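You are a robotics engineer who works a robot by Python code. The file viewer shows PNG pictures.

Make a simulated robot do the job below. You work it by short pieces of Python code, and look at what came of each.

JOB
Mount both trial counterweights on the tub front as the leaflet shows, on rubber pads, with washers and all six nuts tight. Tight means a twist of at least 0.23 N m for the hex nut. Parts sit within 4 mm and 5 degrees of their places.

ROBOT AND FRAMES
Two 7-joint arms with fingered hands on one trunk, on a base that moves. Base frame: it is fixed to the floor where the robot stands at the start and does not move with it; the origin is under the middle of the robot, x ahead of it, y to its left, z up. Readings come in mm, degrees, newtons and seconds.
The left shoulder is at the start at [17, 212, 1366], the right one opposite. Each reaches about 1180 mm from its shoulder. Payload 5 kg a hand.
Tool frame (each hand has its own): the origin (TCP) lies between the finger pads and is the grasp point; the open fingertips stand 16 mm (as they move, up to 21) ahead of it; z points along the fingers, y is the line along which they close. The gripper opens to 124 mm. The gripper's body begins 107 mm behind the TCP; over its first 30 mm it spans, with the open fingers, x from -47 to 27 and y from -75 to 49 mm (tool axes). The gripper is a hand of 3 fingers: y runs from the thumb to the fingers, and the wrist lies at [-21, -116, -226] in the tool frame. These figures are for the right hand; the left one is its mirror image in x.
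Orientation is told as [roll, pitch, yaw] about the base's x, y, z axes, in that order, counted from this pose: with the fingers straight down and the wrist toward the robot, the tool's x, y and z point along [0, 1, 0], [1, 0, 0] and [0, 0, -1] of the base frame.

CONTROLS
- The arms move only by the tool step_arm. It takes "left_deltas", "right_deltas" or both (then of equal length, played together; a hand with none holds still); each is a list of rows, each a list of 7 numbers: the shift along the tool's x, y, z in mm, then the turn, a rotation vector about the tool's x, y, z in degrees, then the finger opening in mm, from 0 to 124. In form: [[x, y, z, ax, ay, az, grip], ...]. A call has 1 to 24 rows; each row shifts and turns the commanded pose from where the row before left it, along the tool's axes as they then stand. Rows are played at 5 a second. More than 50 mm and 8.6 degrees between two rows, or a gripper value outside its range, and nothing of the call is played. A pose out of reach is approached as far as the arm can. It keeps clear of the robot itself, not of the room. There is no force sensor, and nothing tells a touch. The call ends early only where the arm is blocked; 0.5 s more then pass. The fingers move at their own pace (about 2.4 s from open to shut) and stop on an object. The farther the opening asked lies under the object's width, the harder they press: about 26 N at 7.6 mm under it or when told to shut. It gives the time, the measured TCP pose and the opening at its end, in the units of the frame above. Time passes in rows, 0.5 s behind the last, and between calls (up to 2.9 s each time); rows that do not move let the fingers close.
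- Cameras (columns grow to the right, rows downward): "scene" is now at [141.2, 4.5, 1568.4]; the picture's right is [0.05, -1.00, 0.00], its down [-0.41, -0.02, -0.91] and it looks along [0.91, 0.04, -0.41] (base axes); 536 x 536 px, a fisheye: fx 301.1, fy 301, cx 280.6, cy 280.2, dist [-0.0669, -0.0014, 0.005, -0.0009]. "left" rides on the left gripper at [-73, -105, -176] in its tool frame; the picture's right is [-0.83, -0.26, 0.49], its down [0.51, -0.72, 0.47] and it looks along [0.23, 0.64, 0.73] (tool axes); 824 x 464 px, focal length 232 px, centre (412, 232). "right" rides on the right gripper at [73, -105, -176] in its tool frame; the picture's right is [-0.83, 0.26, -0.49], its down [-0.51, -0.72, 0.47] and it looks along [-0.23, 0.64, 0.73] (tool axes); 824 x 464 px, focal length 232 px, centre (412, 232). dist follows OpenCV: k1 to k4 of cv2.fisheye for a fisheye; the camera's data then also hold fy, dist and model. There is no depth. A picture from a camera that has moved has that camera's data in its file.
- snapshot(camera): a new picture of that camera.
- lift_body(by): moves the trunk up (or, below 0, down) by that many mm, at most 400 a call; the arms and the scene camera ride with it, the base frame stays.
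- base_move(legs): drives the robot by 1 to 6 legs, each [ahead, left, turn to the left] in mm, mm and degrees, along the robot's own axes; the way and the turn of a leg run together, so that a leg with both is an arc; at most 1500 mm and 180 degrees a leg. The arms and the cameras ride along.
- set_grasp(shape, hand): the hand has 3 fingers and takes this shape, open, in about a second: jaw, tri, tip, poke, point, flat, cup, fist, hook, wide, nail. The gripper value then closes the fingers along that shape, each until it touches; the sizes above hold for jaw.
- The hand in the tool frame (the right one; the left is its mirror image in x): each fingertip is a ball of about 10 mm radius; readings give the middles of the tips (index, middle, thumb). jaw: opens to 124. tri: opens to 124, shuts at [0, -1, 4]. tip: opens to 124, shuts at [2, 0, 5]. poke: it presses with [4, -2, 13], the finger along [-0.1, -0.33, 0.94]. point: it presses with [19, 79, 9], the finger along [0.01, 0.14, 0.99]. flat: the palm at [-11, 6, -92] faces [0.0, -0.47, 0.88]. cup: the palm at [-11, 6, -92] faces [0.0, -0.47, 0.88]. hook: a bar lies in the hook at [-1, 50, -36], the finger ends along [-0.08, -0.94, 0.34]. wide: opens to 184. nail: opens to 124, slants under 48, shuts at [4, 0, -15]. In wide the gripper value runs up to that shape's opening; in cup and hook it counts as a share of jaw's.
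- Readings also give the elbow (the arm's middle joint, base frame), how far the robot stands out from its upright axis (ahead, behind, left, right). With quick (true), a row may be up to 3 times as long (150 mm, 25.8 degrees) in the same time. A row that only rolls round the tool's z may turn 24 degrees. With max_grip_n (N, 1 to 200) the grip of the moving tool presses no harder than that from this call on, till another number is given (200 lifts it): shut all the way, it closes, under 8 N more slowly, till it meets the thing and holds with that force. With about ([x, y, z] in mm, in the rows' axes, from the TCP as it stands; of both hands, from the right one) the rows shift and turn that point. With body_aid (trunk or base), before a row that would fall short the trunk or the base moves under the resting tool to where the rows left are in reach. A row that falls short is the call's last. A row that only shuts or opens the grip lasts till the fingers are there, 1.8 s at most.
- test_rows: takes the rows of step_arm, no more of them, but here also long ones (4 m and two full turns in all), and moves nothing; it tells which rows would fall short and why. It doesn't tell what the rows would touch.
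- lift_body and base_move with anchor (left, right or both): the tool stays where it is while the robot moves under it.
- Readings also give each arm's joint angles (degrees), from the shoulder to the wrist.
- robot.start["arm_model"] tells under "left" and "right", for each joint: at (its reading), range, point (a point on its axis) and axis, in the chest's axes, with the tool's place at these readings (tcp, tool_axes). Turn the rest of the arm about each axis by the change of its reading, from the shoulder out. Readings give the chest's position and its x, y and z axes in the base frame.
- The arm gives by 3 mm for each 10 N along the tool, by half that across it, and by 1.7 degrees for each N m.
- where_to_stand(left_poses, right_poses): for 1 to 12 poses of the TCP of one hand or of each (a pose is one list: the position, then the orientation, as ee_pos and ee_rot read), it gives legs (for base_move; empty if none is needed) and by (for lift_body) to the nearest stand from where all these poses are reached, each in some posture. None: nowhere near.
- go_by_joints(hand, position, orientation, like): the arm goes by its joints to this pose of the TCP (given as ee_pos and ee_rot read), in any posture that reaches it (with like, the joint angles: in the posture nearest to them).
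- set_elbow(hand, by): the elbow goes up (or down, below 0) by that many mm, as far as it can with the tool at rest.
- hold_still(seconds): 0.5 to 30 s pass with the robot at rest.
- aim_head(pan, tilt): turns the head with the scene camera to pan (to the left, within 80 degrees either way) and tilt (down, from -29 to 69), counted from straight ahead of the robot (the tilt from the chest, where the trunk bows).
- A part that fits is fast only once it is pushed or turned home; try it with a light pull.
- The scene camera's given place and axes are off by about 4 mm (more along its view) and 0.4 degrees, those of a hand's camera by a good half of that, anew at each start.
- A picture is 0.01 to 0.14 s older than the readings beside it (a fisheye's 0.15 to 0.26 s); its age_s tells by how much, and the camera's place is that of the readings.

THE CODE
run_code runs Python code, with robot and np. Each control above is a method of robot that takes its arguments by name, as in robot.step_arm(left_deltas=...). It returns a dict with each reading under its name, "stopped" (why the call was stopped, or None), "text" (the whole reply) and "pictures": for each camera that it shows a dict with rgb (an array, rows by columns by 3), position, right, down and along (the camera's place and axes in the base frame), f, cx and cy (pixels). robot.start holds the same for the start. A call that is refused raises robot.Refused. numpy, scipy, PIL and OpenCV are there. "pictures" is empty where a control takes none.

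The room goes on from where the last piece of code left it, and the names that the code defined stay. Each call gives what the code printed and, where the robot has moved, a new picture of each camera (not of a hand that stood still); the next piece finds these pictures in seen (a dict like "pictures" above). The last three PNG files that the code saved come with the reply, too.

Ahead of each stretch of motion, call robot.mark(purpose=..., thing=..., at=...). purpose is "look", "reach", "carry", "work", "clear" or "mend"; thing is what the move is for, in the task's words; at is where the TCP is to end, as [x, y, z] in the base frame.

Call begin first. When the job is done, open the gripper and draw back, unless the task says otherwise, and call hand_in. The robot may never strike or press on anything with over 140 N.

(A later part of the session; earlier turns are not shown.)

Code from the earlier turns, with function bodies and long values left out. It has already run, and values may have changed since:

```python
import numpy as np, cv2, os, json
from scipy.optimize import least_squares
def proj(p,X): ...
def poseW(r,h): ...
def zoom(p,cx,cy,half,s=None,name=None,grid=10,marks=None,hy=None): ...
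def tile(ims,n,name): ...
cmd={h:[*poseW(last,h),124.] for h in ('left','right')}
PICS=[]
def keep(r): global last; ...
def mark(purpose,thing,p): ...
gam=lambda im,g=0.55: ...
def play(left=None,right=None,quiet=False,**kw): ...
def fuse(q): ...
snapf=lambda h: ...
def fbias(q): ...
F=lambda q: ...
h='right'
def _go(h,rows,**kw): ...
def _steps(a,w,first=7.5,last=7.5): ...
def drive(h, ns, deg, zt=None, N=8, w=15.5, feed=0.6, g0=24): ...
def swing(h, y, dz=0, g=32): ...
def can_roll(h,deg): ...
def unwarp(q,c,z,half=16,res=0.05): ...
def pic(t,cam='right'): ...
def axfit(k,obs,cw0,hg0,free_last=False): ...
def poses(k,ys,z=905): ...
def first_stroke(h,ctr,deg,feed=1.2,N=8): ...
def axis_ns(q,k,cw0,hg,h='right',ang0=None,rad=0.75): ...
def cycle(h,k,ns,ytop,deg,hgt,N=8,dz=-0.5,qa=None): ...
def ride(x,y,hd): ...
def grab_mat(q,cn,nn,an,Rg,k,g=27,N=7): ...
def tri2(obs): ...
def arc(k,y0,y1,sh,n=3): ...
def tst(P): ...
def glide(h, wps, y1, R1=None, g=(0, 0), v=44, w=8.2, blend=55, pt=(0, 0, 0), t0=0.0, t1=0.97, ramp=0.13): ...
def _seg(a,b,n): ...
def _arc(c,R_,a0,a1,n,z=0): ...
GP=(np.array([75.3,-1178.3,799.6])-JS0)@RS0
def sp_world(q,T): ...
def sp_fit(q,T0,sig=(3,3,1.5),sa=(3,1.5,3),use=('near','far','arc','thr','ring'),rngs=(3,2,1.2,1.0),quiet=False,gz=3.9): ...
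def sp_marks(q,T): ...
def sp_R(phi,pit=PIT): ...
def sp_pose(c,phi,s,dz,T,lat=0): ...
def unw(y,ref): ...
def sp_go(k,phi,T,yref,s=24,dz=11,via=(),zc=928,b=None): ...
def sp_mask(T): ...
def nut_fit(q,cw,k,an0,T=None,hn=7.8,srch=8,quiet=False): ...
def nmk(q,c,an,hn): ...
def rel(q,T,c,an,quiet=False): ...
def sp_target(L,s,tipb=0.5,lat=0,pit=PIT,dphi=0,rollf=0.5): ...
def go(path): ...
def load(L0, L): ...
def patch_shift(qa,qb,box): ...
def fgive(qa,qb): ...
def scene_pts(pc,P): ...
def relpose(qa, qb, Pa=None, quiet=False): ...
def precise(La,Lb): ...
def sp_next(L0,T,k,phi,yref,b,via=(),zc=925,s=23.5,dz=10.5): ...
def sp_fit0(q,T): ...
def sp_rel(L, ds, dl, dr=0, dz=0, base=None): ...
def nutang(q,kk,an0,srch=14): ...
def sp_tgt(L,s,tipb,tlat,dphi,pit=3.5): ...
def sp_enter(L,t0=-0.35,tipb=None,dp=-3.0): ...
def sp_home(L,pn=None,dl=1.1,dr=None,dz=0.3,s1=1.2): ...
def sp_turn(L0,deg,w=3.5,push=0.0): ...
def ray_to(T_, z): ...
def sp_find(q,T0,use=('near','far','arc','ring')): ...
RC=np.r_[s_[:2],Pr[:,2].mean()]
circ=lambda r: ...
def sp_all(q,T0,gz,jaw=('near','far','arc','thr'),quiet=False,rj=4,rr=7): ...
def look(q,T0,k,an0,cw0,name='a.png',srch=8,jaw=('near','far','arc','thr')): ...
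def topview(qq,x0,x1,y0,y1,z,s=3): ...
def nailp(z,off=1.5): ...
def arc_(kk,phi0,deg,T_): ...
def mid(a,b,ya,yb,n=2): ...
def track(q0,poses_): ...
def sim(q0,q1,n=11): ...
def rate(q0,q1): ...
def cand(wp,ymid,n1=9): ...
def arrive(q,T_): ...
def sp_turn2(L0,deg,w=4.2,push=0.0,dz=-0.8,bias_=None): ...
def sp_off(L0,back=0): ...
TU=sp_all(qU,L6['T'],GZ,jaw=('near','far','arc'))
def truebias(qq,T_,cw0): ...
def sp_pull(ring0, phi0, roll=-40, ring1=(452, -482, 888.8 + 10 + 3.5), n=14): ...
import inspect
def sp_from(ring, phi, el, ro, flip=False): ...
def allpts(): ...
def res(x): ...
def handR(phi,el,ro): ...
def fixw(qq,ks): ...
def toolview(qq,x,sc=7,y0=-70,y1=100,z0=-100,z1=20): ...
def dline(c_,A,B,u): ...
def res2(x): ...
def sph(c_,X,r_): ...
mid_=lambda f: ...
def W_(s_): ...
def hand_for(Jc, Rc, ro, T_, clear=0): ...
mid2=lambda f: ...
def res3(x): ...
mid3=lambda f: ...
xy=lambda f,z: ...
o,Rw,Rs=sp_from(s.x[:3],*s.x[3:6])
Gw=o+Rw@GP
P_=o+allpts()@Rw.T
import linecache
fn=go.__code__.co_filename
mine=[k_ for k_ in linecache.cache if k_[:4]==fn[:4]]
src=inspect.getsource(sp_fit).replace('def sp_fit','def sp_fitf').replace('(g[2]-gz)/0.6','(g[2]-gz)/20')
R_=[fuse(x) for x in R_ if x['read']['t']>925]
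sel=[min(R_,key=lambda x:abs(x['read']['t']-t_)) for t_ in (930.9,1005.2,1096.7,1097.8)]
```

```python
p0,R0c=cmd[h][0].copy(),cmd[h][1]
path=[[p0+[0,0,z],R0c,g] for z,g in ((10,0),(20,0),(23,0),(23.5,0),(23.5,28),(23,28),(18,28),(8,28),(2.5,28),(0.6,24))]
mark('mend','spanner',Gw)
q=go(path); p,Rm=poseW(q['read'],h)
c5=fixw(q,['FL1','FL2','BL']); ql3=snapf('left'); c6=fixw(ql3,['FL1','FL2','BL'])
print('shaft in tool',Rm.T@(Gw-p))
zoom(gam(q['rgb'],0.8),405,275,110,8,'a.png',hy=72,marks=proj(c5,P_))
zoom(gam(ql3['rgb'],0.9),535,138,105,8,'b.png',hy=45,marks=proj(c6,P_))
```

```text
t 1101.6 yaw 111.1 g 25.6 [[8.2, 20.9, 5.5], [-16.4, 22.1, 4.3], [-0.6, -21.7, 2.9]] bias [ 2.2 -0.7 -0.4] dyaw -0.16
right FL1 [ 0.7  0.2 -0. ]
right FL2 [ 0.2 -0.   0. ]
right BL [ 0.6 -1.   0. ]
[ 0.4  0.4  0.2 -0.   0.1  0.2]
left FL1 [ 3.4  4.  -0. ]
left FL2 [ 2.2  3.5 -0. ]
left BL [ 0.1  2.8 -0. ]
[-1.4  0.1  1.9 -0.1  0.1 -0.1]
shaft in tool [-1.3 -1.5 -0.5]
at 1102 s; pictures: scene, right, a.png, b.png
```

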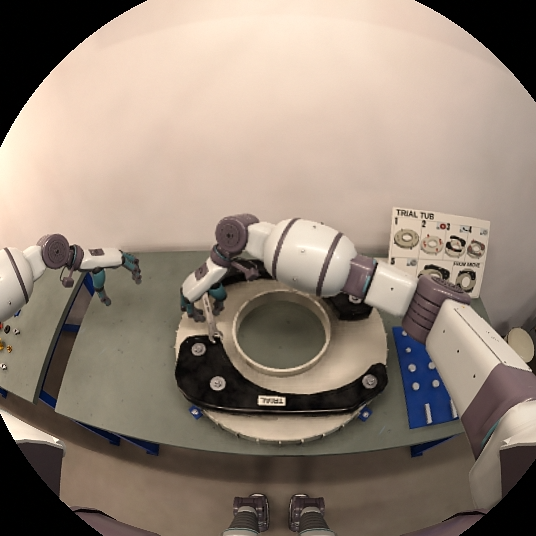

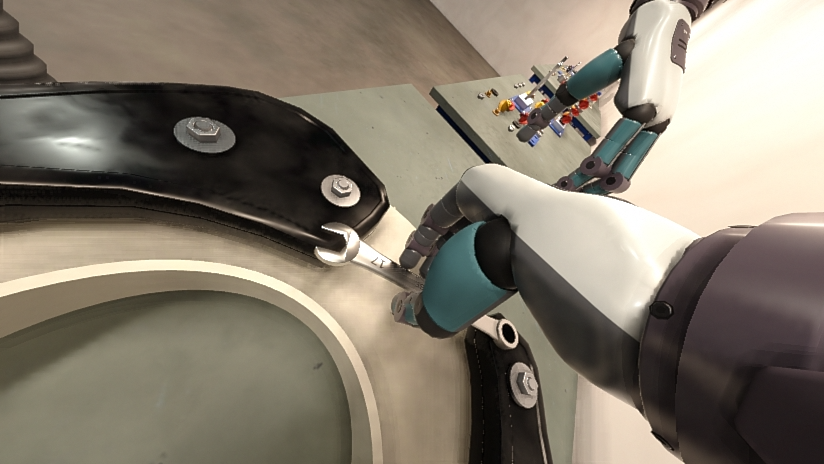

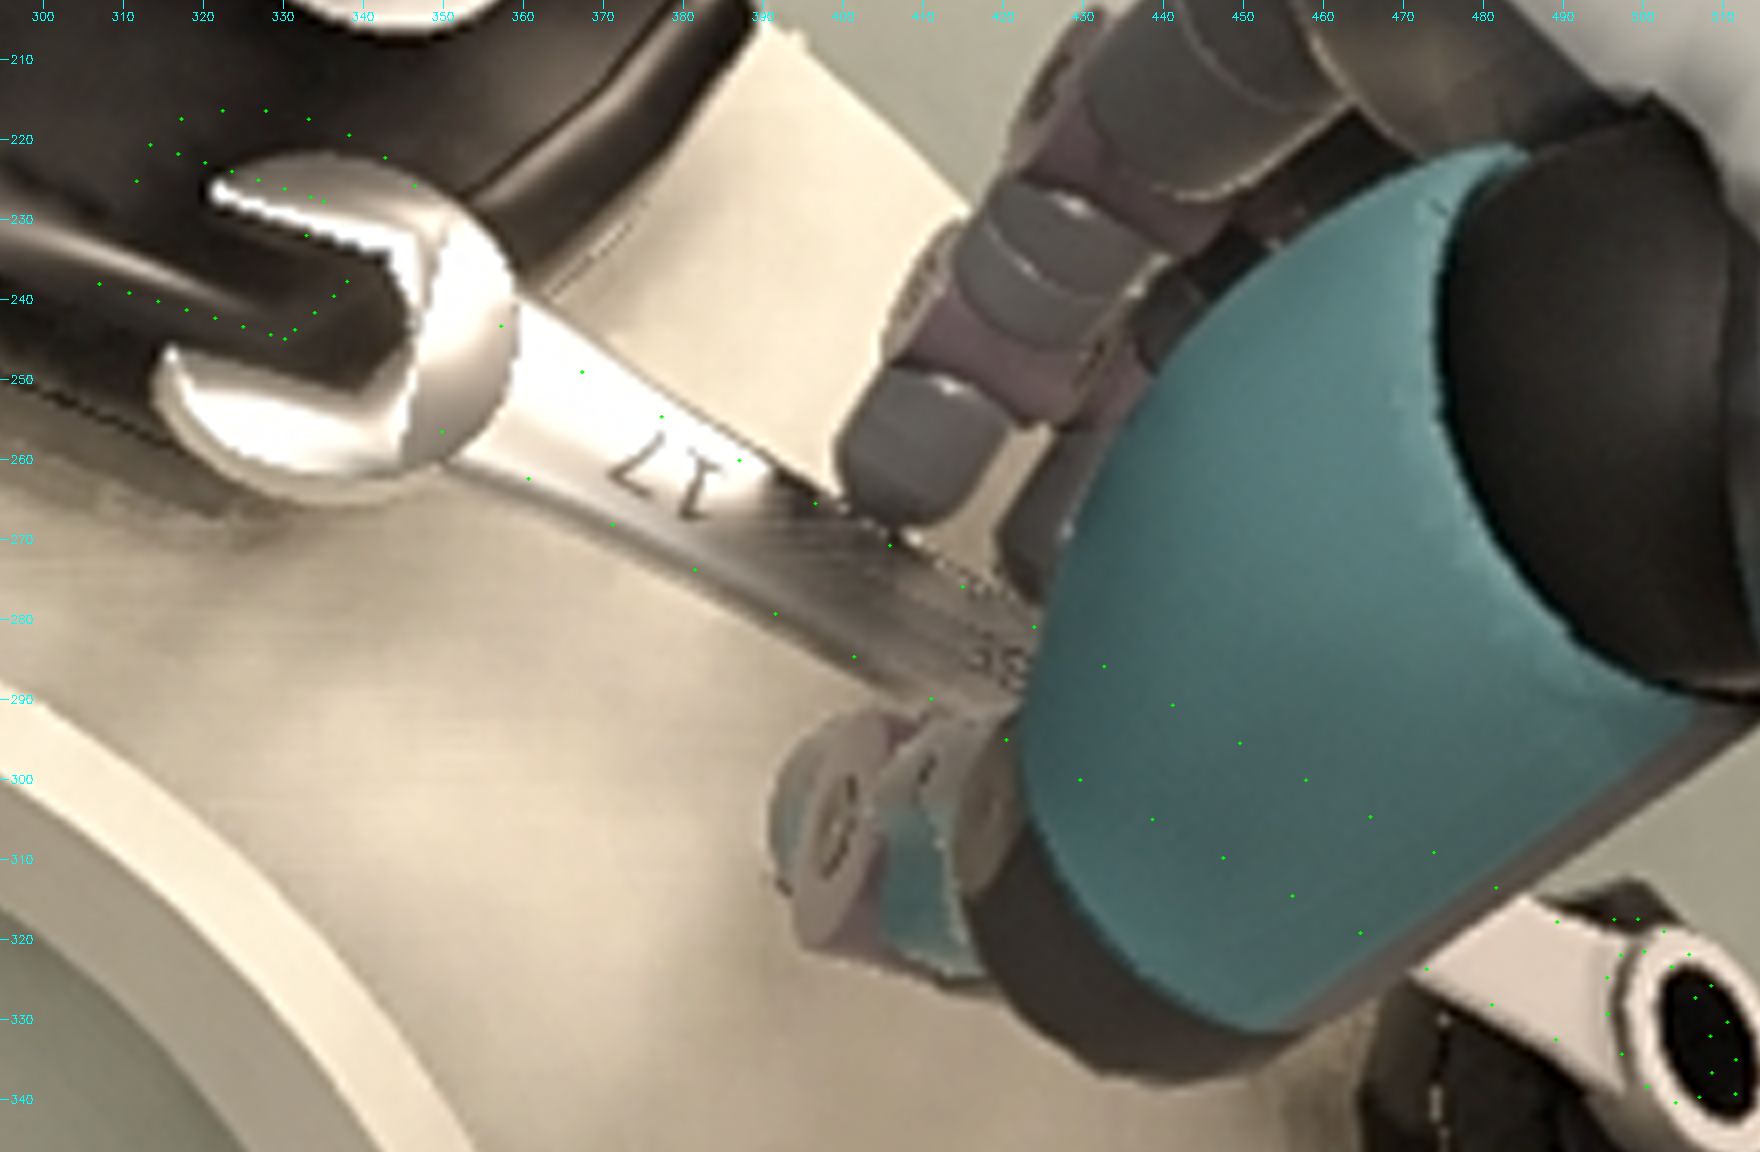

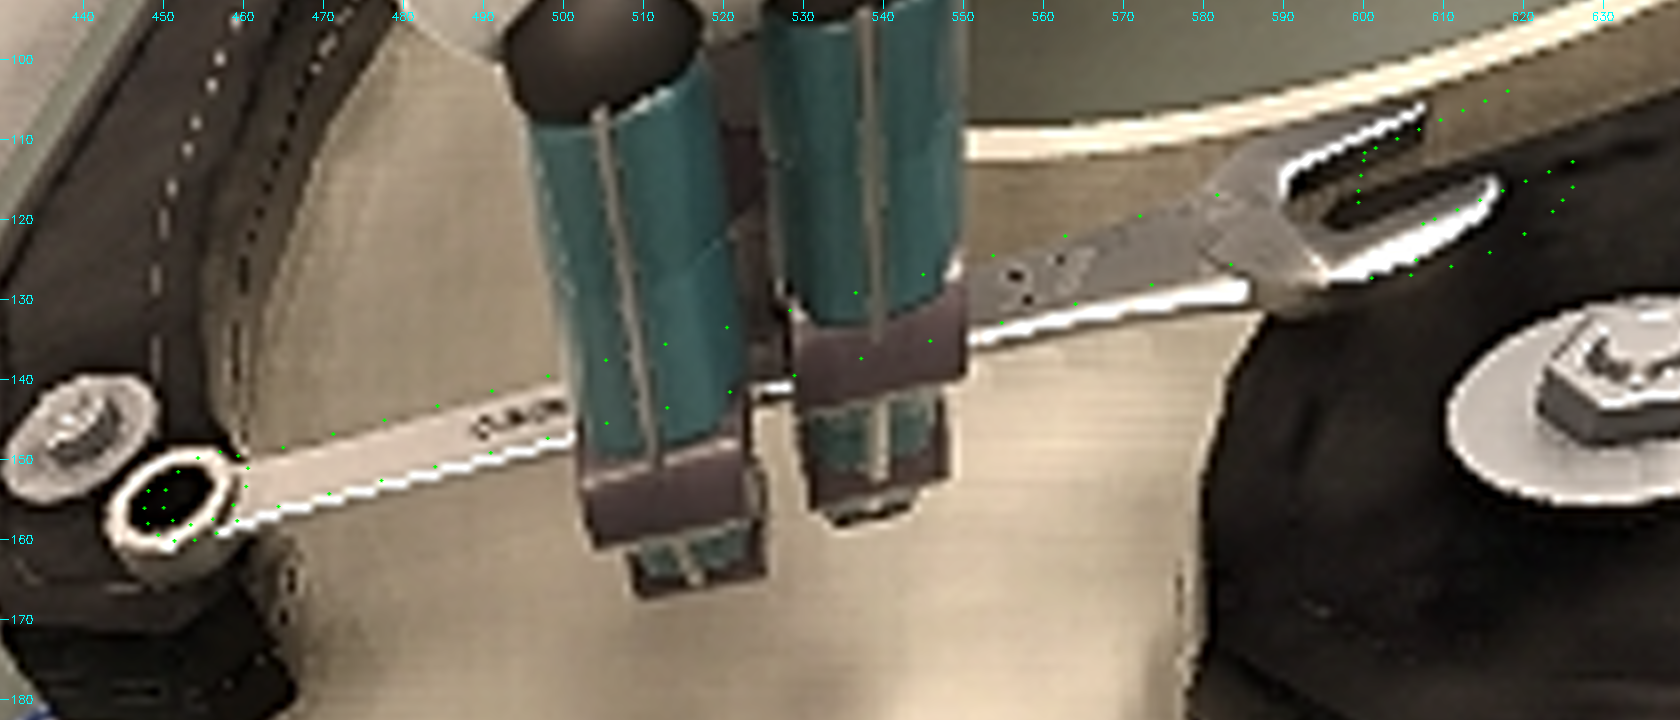

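```python
obs=[(c6,RC,(451,154.8)),(c6,[12.9,8.8,0],(607.5,105.3)),(c6,[12.9,-8.8,0],(616.3,114.5)),(c6,[-4.9,8.8,0],(590.7,113.2)),
 (c5,RC,(508.7,333)),(c5,[-4.9,-8.8,0],(343.3,233.7)),(c5,[-4.9,8.8,0],(339,251.8)),(c5,[12.9,-8.8,0],(321.3,226.5)),(c5,[12.9,8.8,0],(316,245.8))]
s=least_squares(res,np.r_[450,-486,899,201,1,0]); print(s.x,s.fun.round(1).tolist())
o,Rw,Rs=sp_from(s.x[:3],*s.x[3:6]); Gw=o+Rw@GP; it=Rm.T@(Gw-p); print('GP',Gw,'in tool',it,'ring in tool',Rm.T@(o+Rw@RC-p),'jaw',o)
p0,R0c=cmd[h][0].copy(),cmd[h][1]; P1=p0+R0c@(it-[-1.5,-0.7,1.6]); print(R0c.T@(P1-p0))
if abs(it[0])<14 and abs(it[1])<4:
    mark('mend','spanner',Gw)
    r=play(right=[[p0+(P1-p0)*.6,R0c,24],[P1,R0c,24]],quiet=True,max_grip_n=20); q=snapf(h); p,Rm=poseW(q['read'],h); it=Rm.T@(Gw-p); print(r['t'],r['right_grip_width'],r['right_fingertips'],'in tool',it,'bias',fbias(q))
    if -0.3<it[2]<3.0:
        r=play(right=[[P1,R0c,10]],quiet=True); q=snapf(h); p,Rm=poseW(q['read'],h); it=Rm.T@(Gw-p); print(r['t'],r['right_grip_width'],r['right_fingertips'],'in tool',it,'bias',fbias(q))
c5=fixw(q,['FL1','FL2','BL']); P_=o+allpts()@Rw.T
zoom(gam(q['rgb'],0.8),405,275,110,8,'a.png',hy=72,marks=proj(c5,P_))
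```

```text
[ 450.5 -486.   898.6  201.6    0.7    2. ] [-1.0, 0.3, 0.7, 0.4, -0.1, -0.6, 0.3, 0.0, -0.1, 0.1, -0.1, 0.0, -0.1, -0.1, 0.4, 0.7, 0.0, -0.3]
GP [ 353.9 -523.4  892.6] in tool [-9.8 -1.8 -1. ] ring in tool [-113.3   -1.5   -6.7] jaw [ 274.1 -555.8  894.7]
[-8.3 -1.1 -2.6]
1102.5 25.6 [[9.1, 21.3, 5.3], [-13.8, 21.5, 3.2], [0.0, -23.0, 3.0]] in tool [-1.5 -1.2  2.1] bias [ 2.  -0.3  0.2]
1104.0 13.9 [[8.4, 11.6, 3.6], [-15.8, 13.3, 3.5], [1.3, -11.1, 1.2]] in tool [-0.9 -1.4 10.8] bias [2.4 0.2 8.9]
right FL1 [ 1.4 -0.2 -0. ]
right FL2 [ 0.7 -0.5  0. ]
right BL [ 1.  -0.9  0. ]
[ 0.1  0.5  0.3 -0.   0.1  0.2]
at 1104 s; pictures: scene, right, a.png
```

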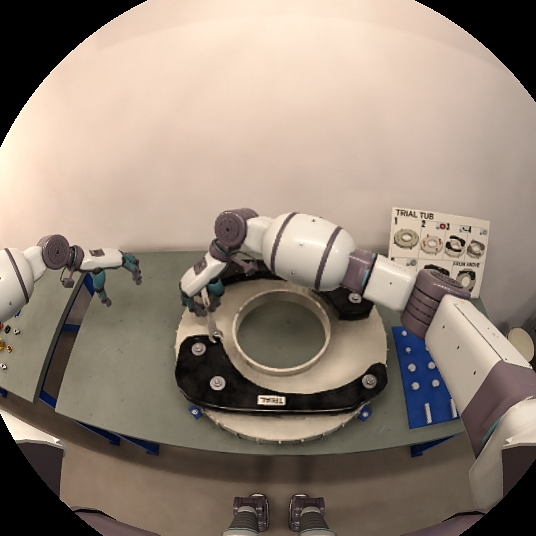

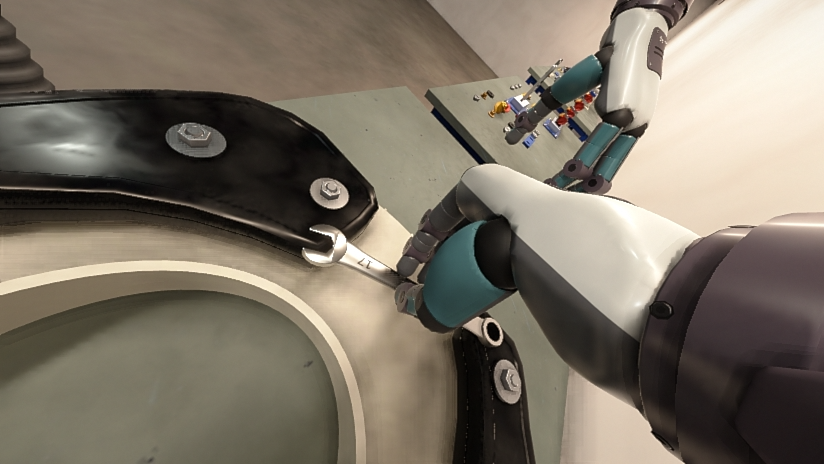

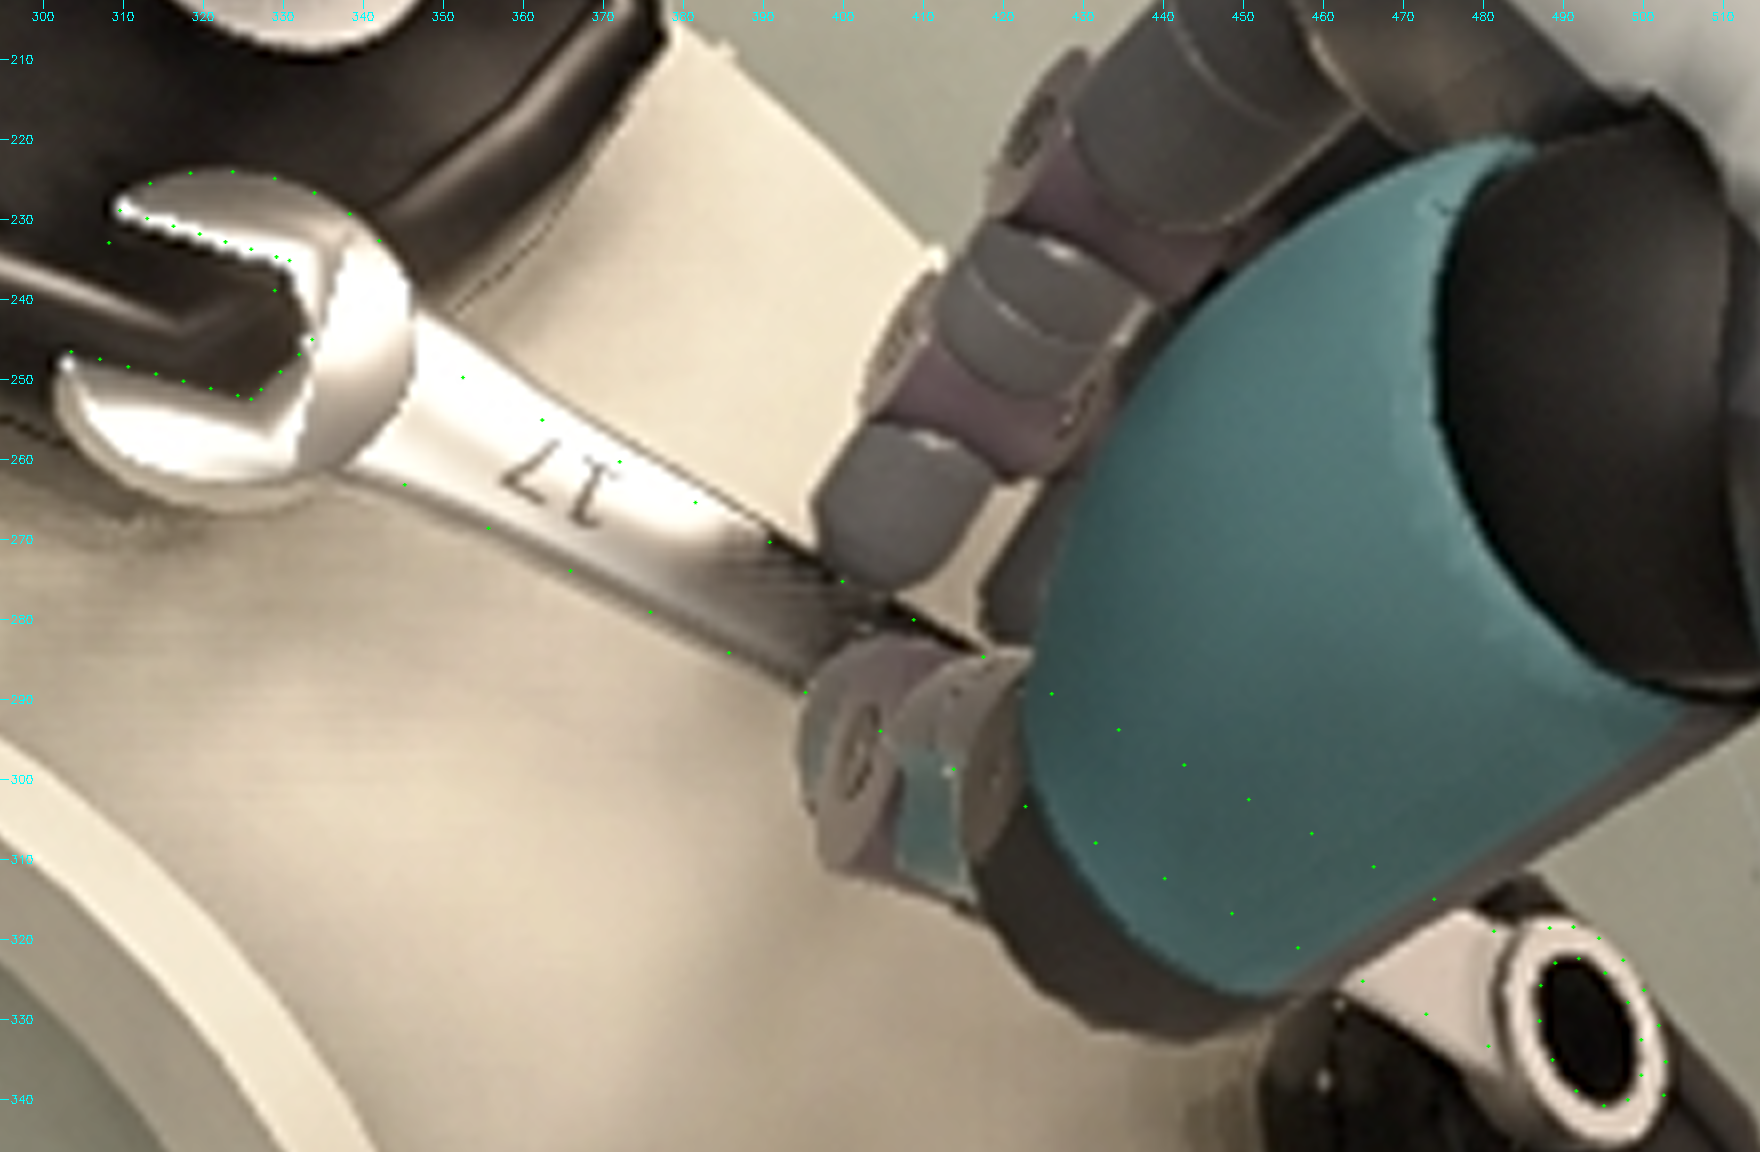

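```python
p0,R0c=cmd[h][0].copy(),cmd[h][1]
path=[[p0+[0,0,z],R0c,g] for z,g in ((5,10),(10,10),(16,10),(20.5,10),(21,27),(18,27),(8,27),(0,27),(-2.5,24))]
mark('mend','spanner',Gw)
q=go(path); p,Rm=poseW(q['read'],h)
c5=fixw(q,['FL1','FL2','BL']); ql3=snapf('left'); c6=fixw(ql3,['FL1','FL2','BL'])
print('shaft in tool',Rm.T@(Gw-p))
zoom(gam(q['rgb'],0.8),405,275,110,8,'a.png',hy=72,marks=proj(c5,P_))
zoom(gam(ql3['rgb'],0.9),535,138,105,8,'b.png',hy=45,marks=proj(c6,P_))
```

```text
t 1106.8 yaw 111.1 g 24.2 [[9.1, 21.7, 5.1], [-16.1, 20.4, 5.3], [0.2, -22.6, 3.5]] bias [ 2.6 -0.3  0.8] dyaw -0.03
right FL1 [ 0.2  0.  -0. ]
right FL2 [-0.3 -0.   0. ]
right BL [ 0.2 -0.5  0. ]
[ 0.7  0.4  0.1 -0.1  0.1  0.1]
left FL1 [ 2.5  3.4 -0. ]
left FL2 [ 1.3  2.9 -0. ]
left BL [-0.1  2.  -0. ]
[-0.7  0.1  1.6 -0.1  0.1 -0.1]
shaft in tool [-1.  -1.   0.2]
at 1107 s; pictures: scene, right, a.png, b.png
```

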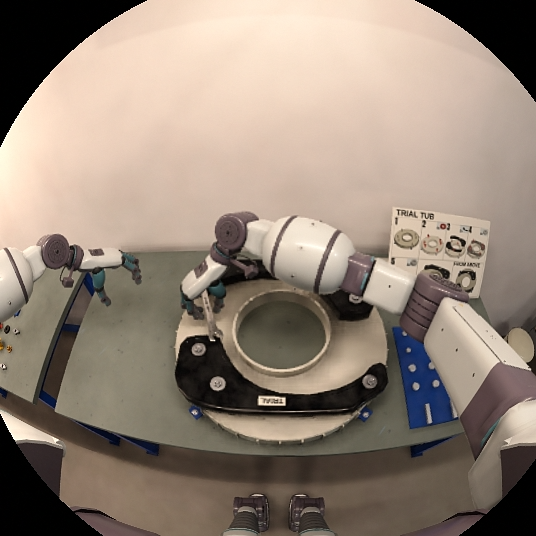

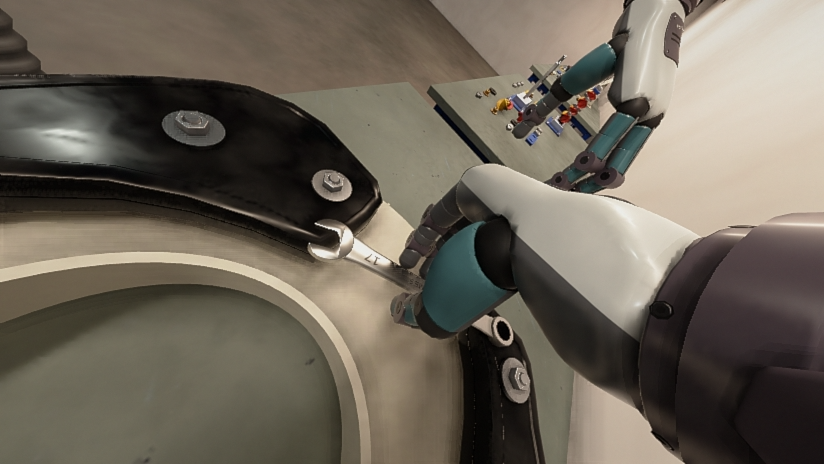

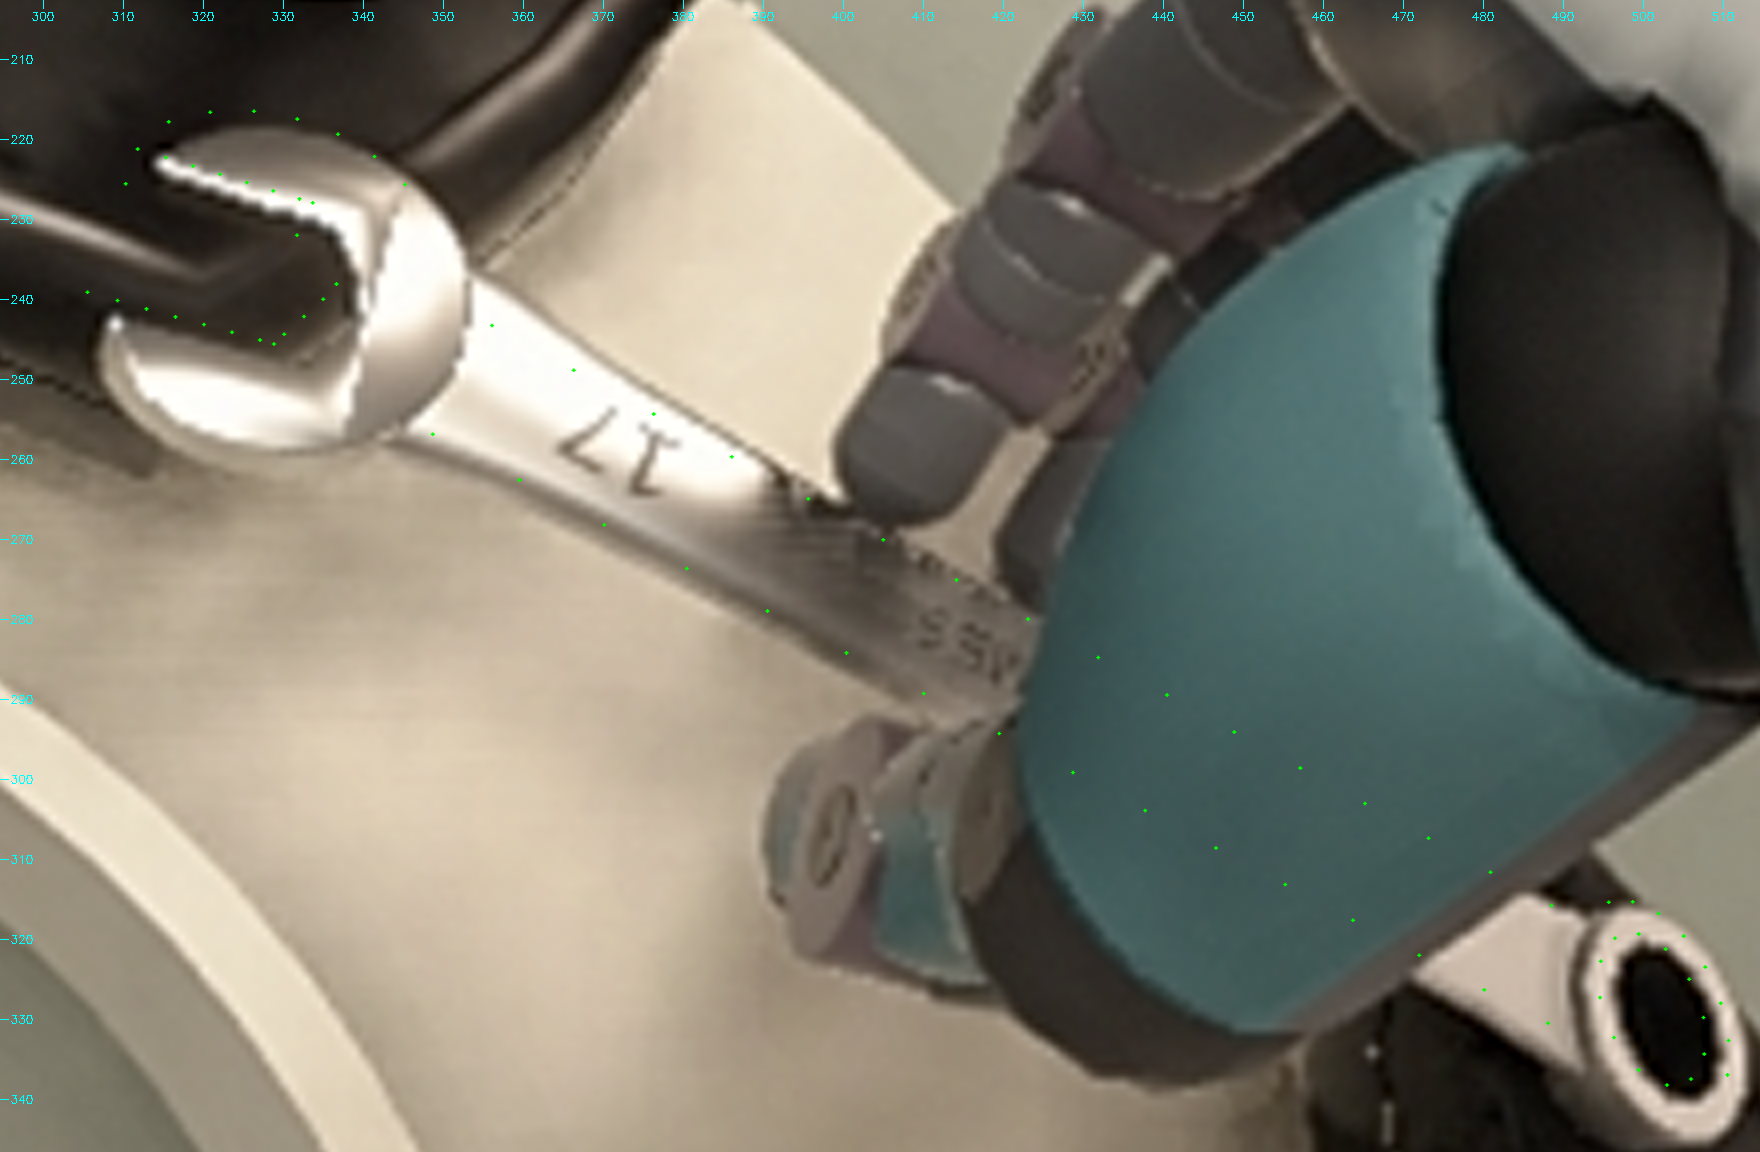

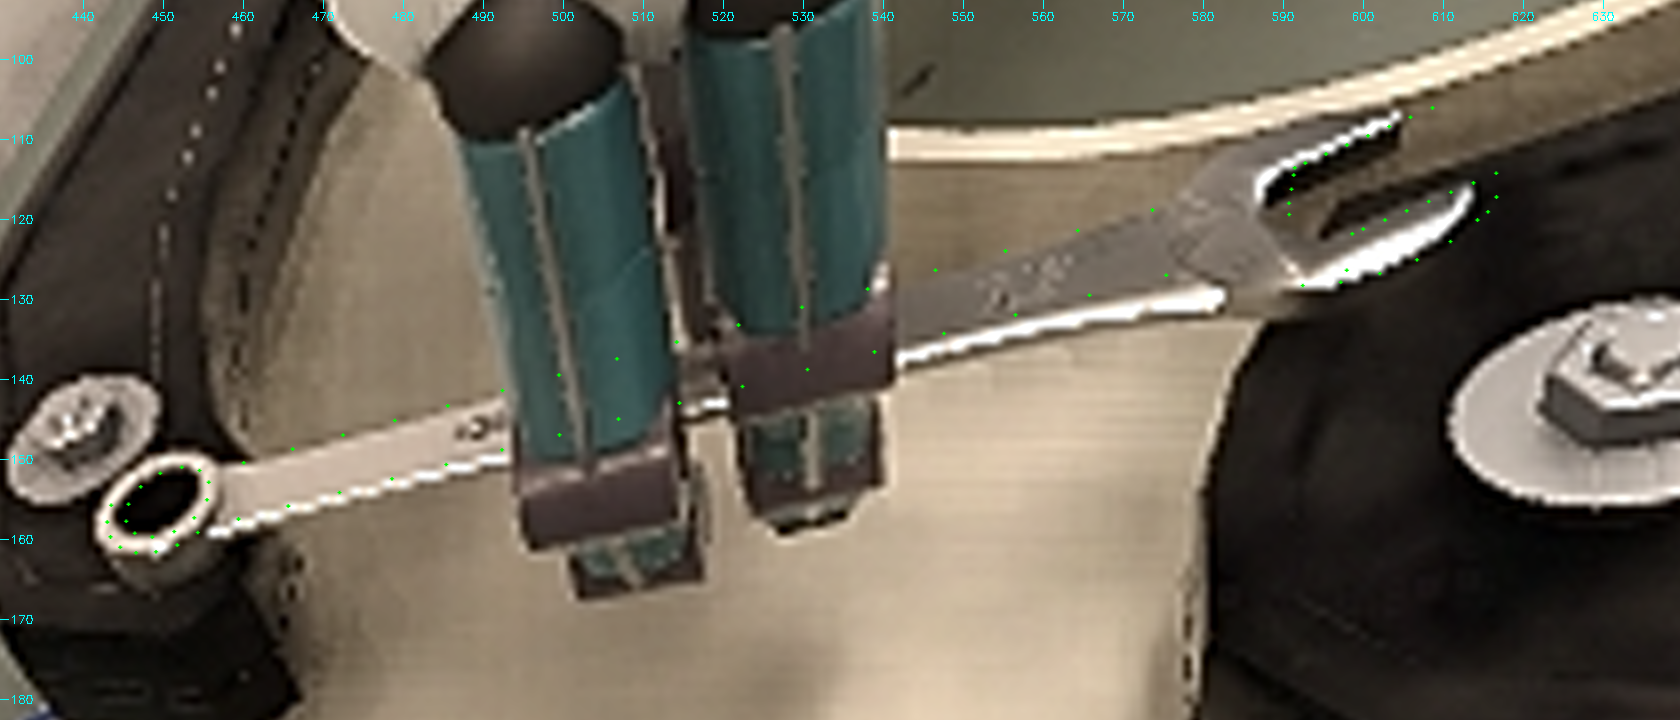

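```python
obs=[(c6,RC,(449.2,155.4)),(c6,[12.9,8.8,0],(604.5,106.5)),(c6,[12.9,-8.8,0],(613.3,115.6)),(c6,[-4.9,8.8,0],(588,114.5)),
 (c5,RC,(503.2,330.5)),(c5,[-4.9,-8.8,0],(336.8,230.3)),(c5,[-4.9,8.8,0],(332.3,248.7)),(c5,[12.9,-8.8,0],(314.5,223)),(c5,[12.9,8.8,0],(309,242.3))]
s=least_squares(res,np.r_[453,-485,899,201,1,0]); print(s.x,s.fun.round(1).tolist())
o,Rw,Rs=sp_from(s.x[:3],*s.x[3:6]); Gw=o+Rw@GP; it=Rm.T@(Gw-p); print('GP',Gw,'in tool',it,'jaw',o)
p0,R0c=cmd[h][0].copy(),cmd[h][1]; P1=p0+R0c@(it-[-1.5,-0.5,-1.8]); print(R0c.T@(P1-p0))
mark('mend','spanner',Gw)
r=play(right=[[p0+(P1-p0)*.7,R0c,24],[P1,R0c,24]],quiet=True,max_grip_n=6); q=snapf(h); p,Rm=poseW(q['read'],h); it=Rm.T@(Gw-p); print(r['t'],r['right_grip_width'],r['right_fingertips'],'in tool',it,'bias',fbias(q))
if -3.3<it[2]<-0.3:
    r=play(right=[[P1,R0c,0]],quiet=True); q=snapf(h); p,Rm=poseW(q['read'],h); it=Rm.T@(Gw-p); print(r['t'],r['right_grip_width'],r['right_fingertips'],'in tool',it,'bias',fbias(q))
c5=fixw(q,['FL1','FL2','BL']); P_=o+allpts()@Rw.T; ql3=snapf('left'); c6=fixw(ql3,['FL1','FL2','BL'])
zoom(gam(q['rgb'],0.8),405,275,110,8,'a.png',hy=72,marks=proj(c5,P_))
zoom(gam(ql3['rgb'],0.9),535,138,105,8,'b.png',hy=45,marks=proj(c6,P_))
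```

```text
[ 453.7 -485.5  898.3  201.5    0.7    1. ] [-0.5, 0.2, 0.5, 0.5, -0.5, -0.6, 0.0, -0.1, -0.0, 0.0, -0.1, 0.0, -0.4, -0.5, 0.5, 0.7, -0.2, -0.3]
GP [ 357.1 -522.7  892.2] in tool [-4.2 -1.5  0.6] jaw [ 277.2 -555.1  894.3]
[-2.7 -1.   2.4]
1107.5 24.2 [[9.1, 21.7, 5.1], [-16.1, 20.4, 5.3], [0.2, -22.6, 3.5]] in tool [-3.   0.3 -1.5] bias [ 1.5 -1.6  1.2]
1108.6 0.0 [[8.9, 9.9, 6.3], [-15.8, 9.0, 5.7], [-1.3, -16.6, 4.6]] in tool [-3.2  0.6 -1.2] bias [ 1.4 -1.9  1.5]
right FL1 [ 0.3 -0.5 -0. ]
right FL2 [-0.4 -0.8  0. ]
right BL [-0.4 -1.4  0. ]
[ 1.   0.8  0.4 -0.   0.1  0.2]
left FL1 [ 2.6  3.3 -0. ]
left FL2 [ 1.5  2.9 -0. ]
left BL [-0.1  2.1 -0. ]
[-0.8  0.2  1.7 -0.1  0.1 -0.1]
at 1109 s; pictures: scene, right, a.png, b.png
```

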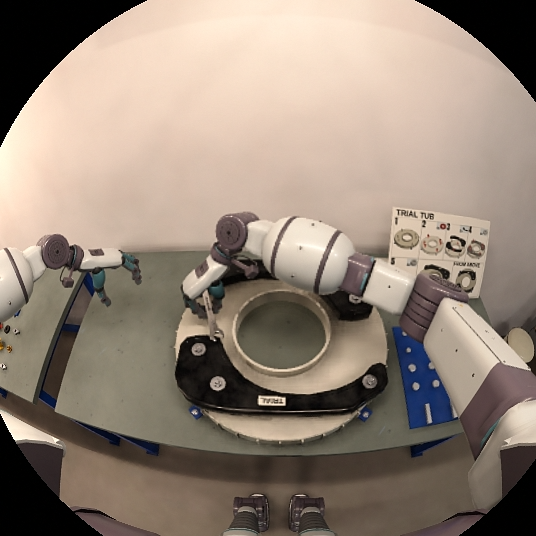

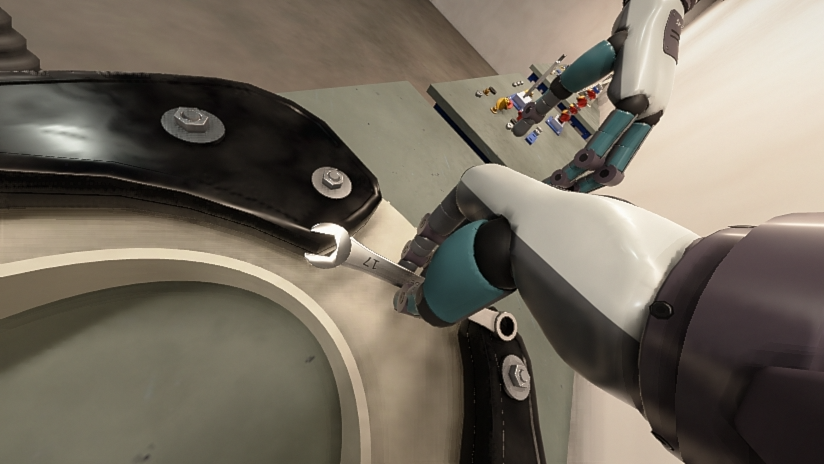

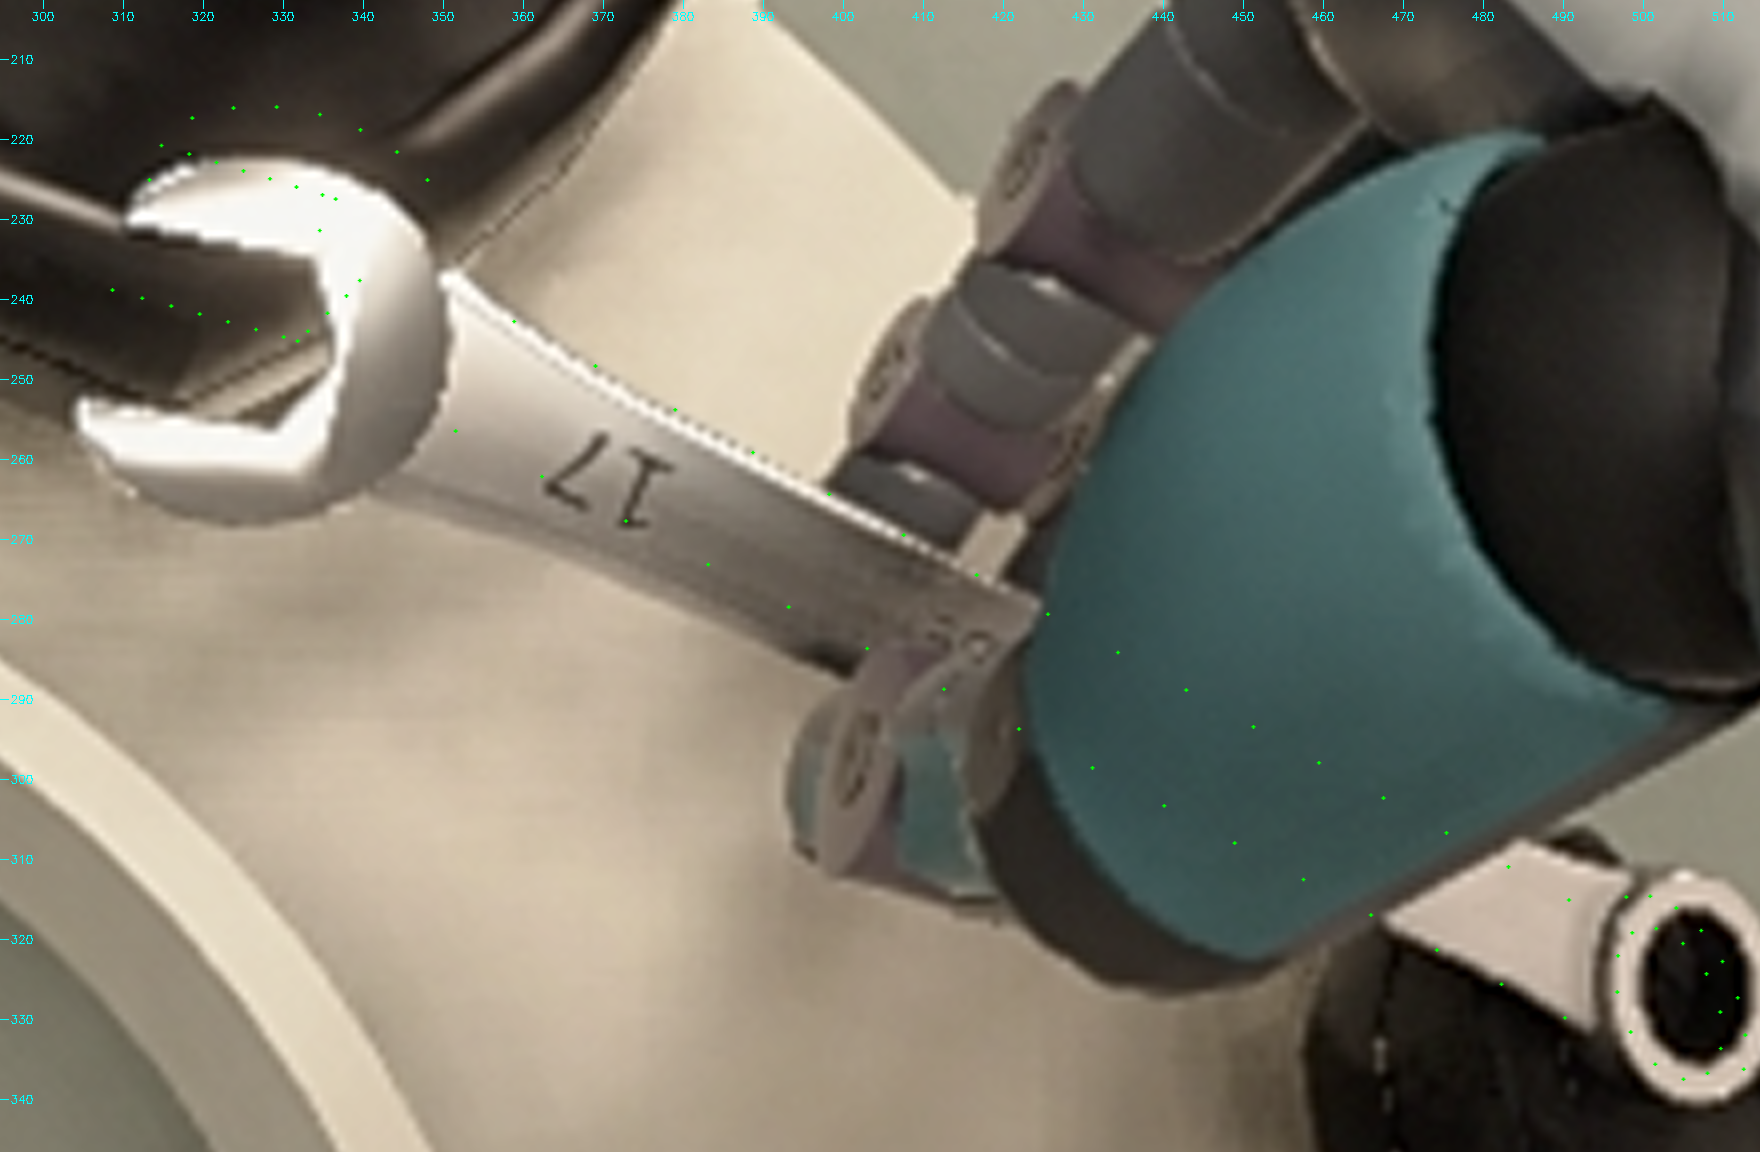

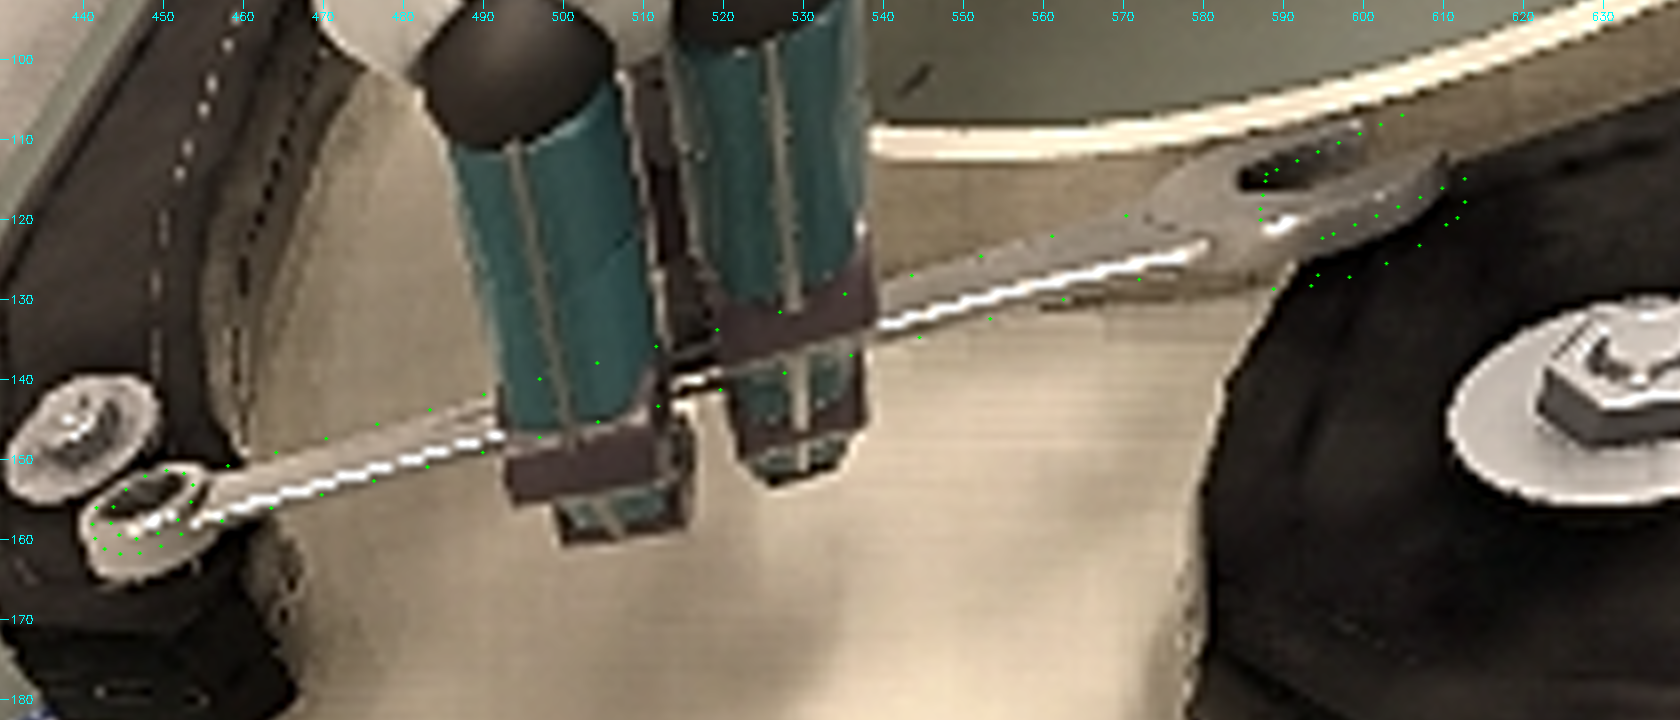

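```python
qa=q
r=robot.hold_still(seconds=1.0); keep(r); q=snapf(h); p,Rm=poseW(q['read'],h); print(r['t'],r['right_grip_width'],r['right_fingertips'],'bias',fbias(q))
c5=fixw(q,['FL1','FL2','BL']); ql3=snapf('left'); c6=fixw(ql3,['FL1','FL2','BL'])
zoom(gam(q['rgb'],0.9),412,278,115,8,'a.png',hy=72)
zoom(gam(ql3['rgb'],0.9),530,138,105,8,'b.png',hy=45)
```

```text
1109.6 0.0 [[8.2, 5.5, 4.8], [-14.3, 5.3, 5.5], [-0.6, -9.3, 2.6]] bias [ 1.  -1.4  0.4]
right FL1 [-0.2 -0.1 -0. ]
right FL2 [-0.8 -0.5  0. ]
right BL [-1.2 -1.4 -0. ]
[ 1.4  0.5  0.6 -0.   0.1  0.2]
left FL1 [ 2.5  3.3 -0. ]
left FL2 [ 1.4  2.9 -0. ]
left BL [-0.4  2.2 -0. ]
[-0.9  0.3  1.8 -0.1  0.1 -0.1]
at 1110 s; pictures: scene, a.png, b.png
```

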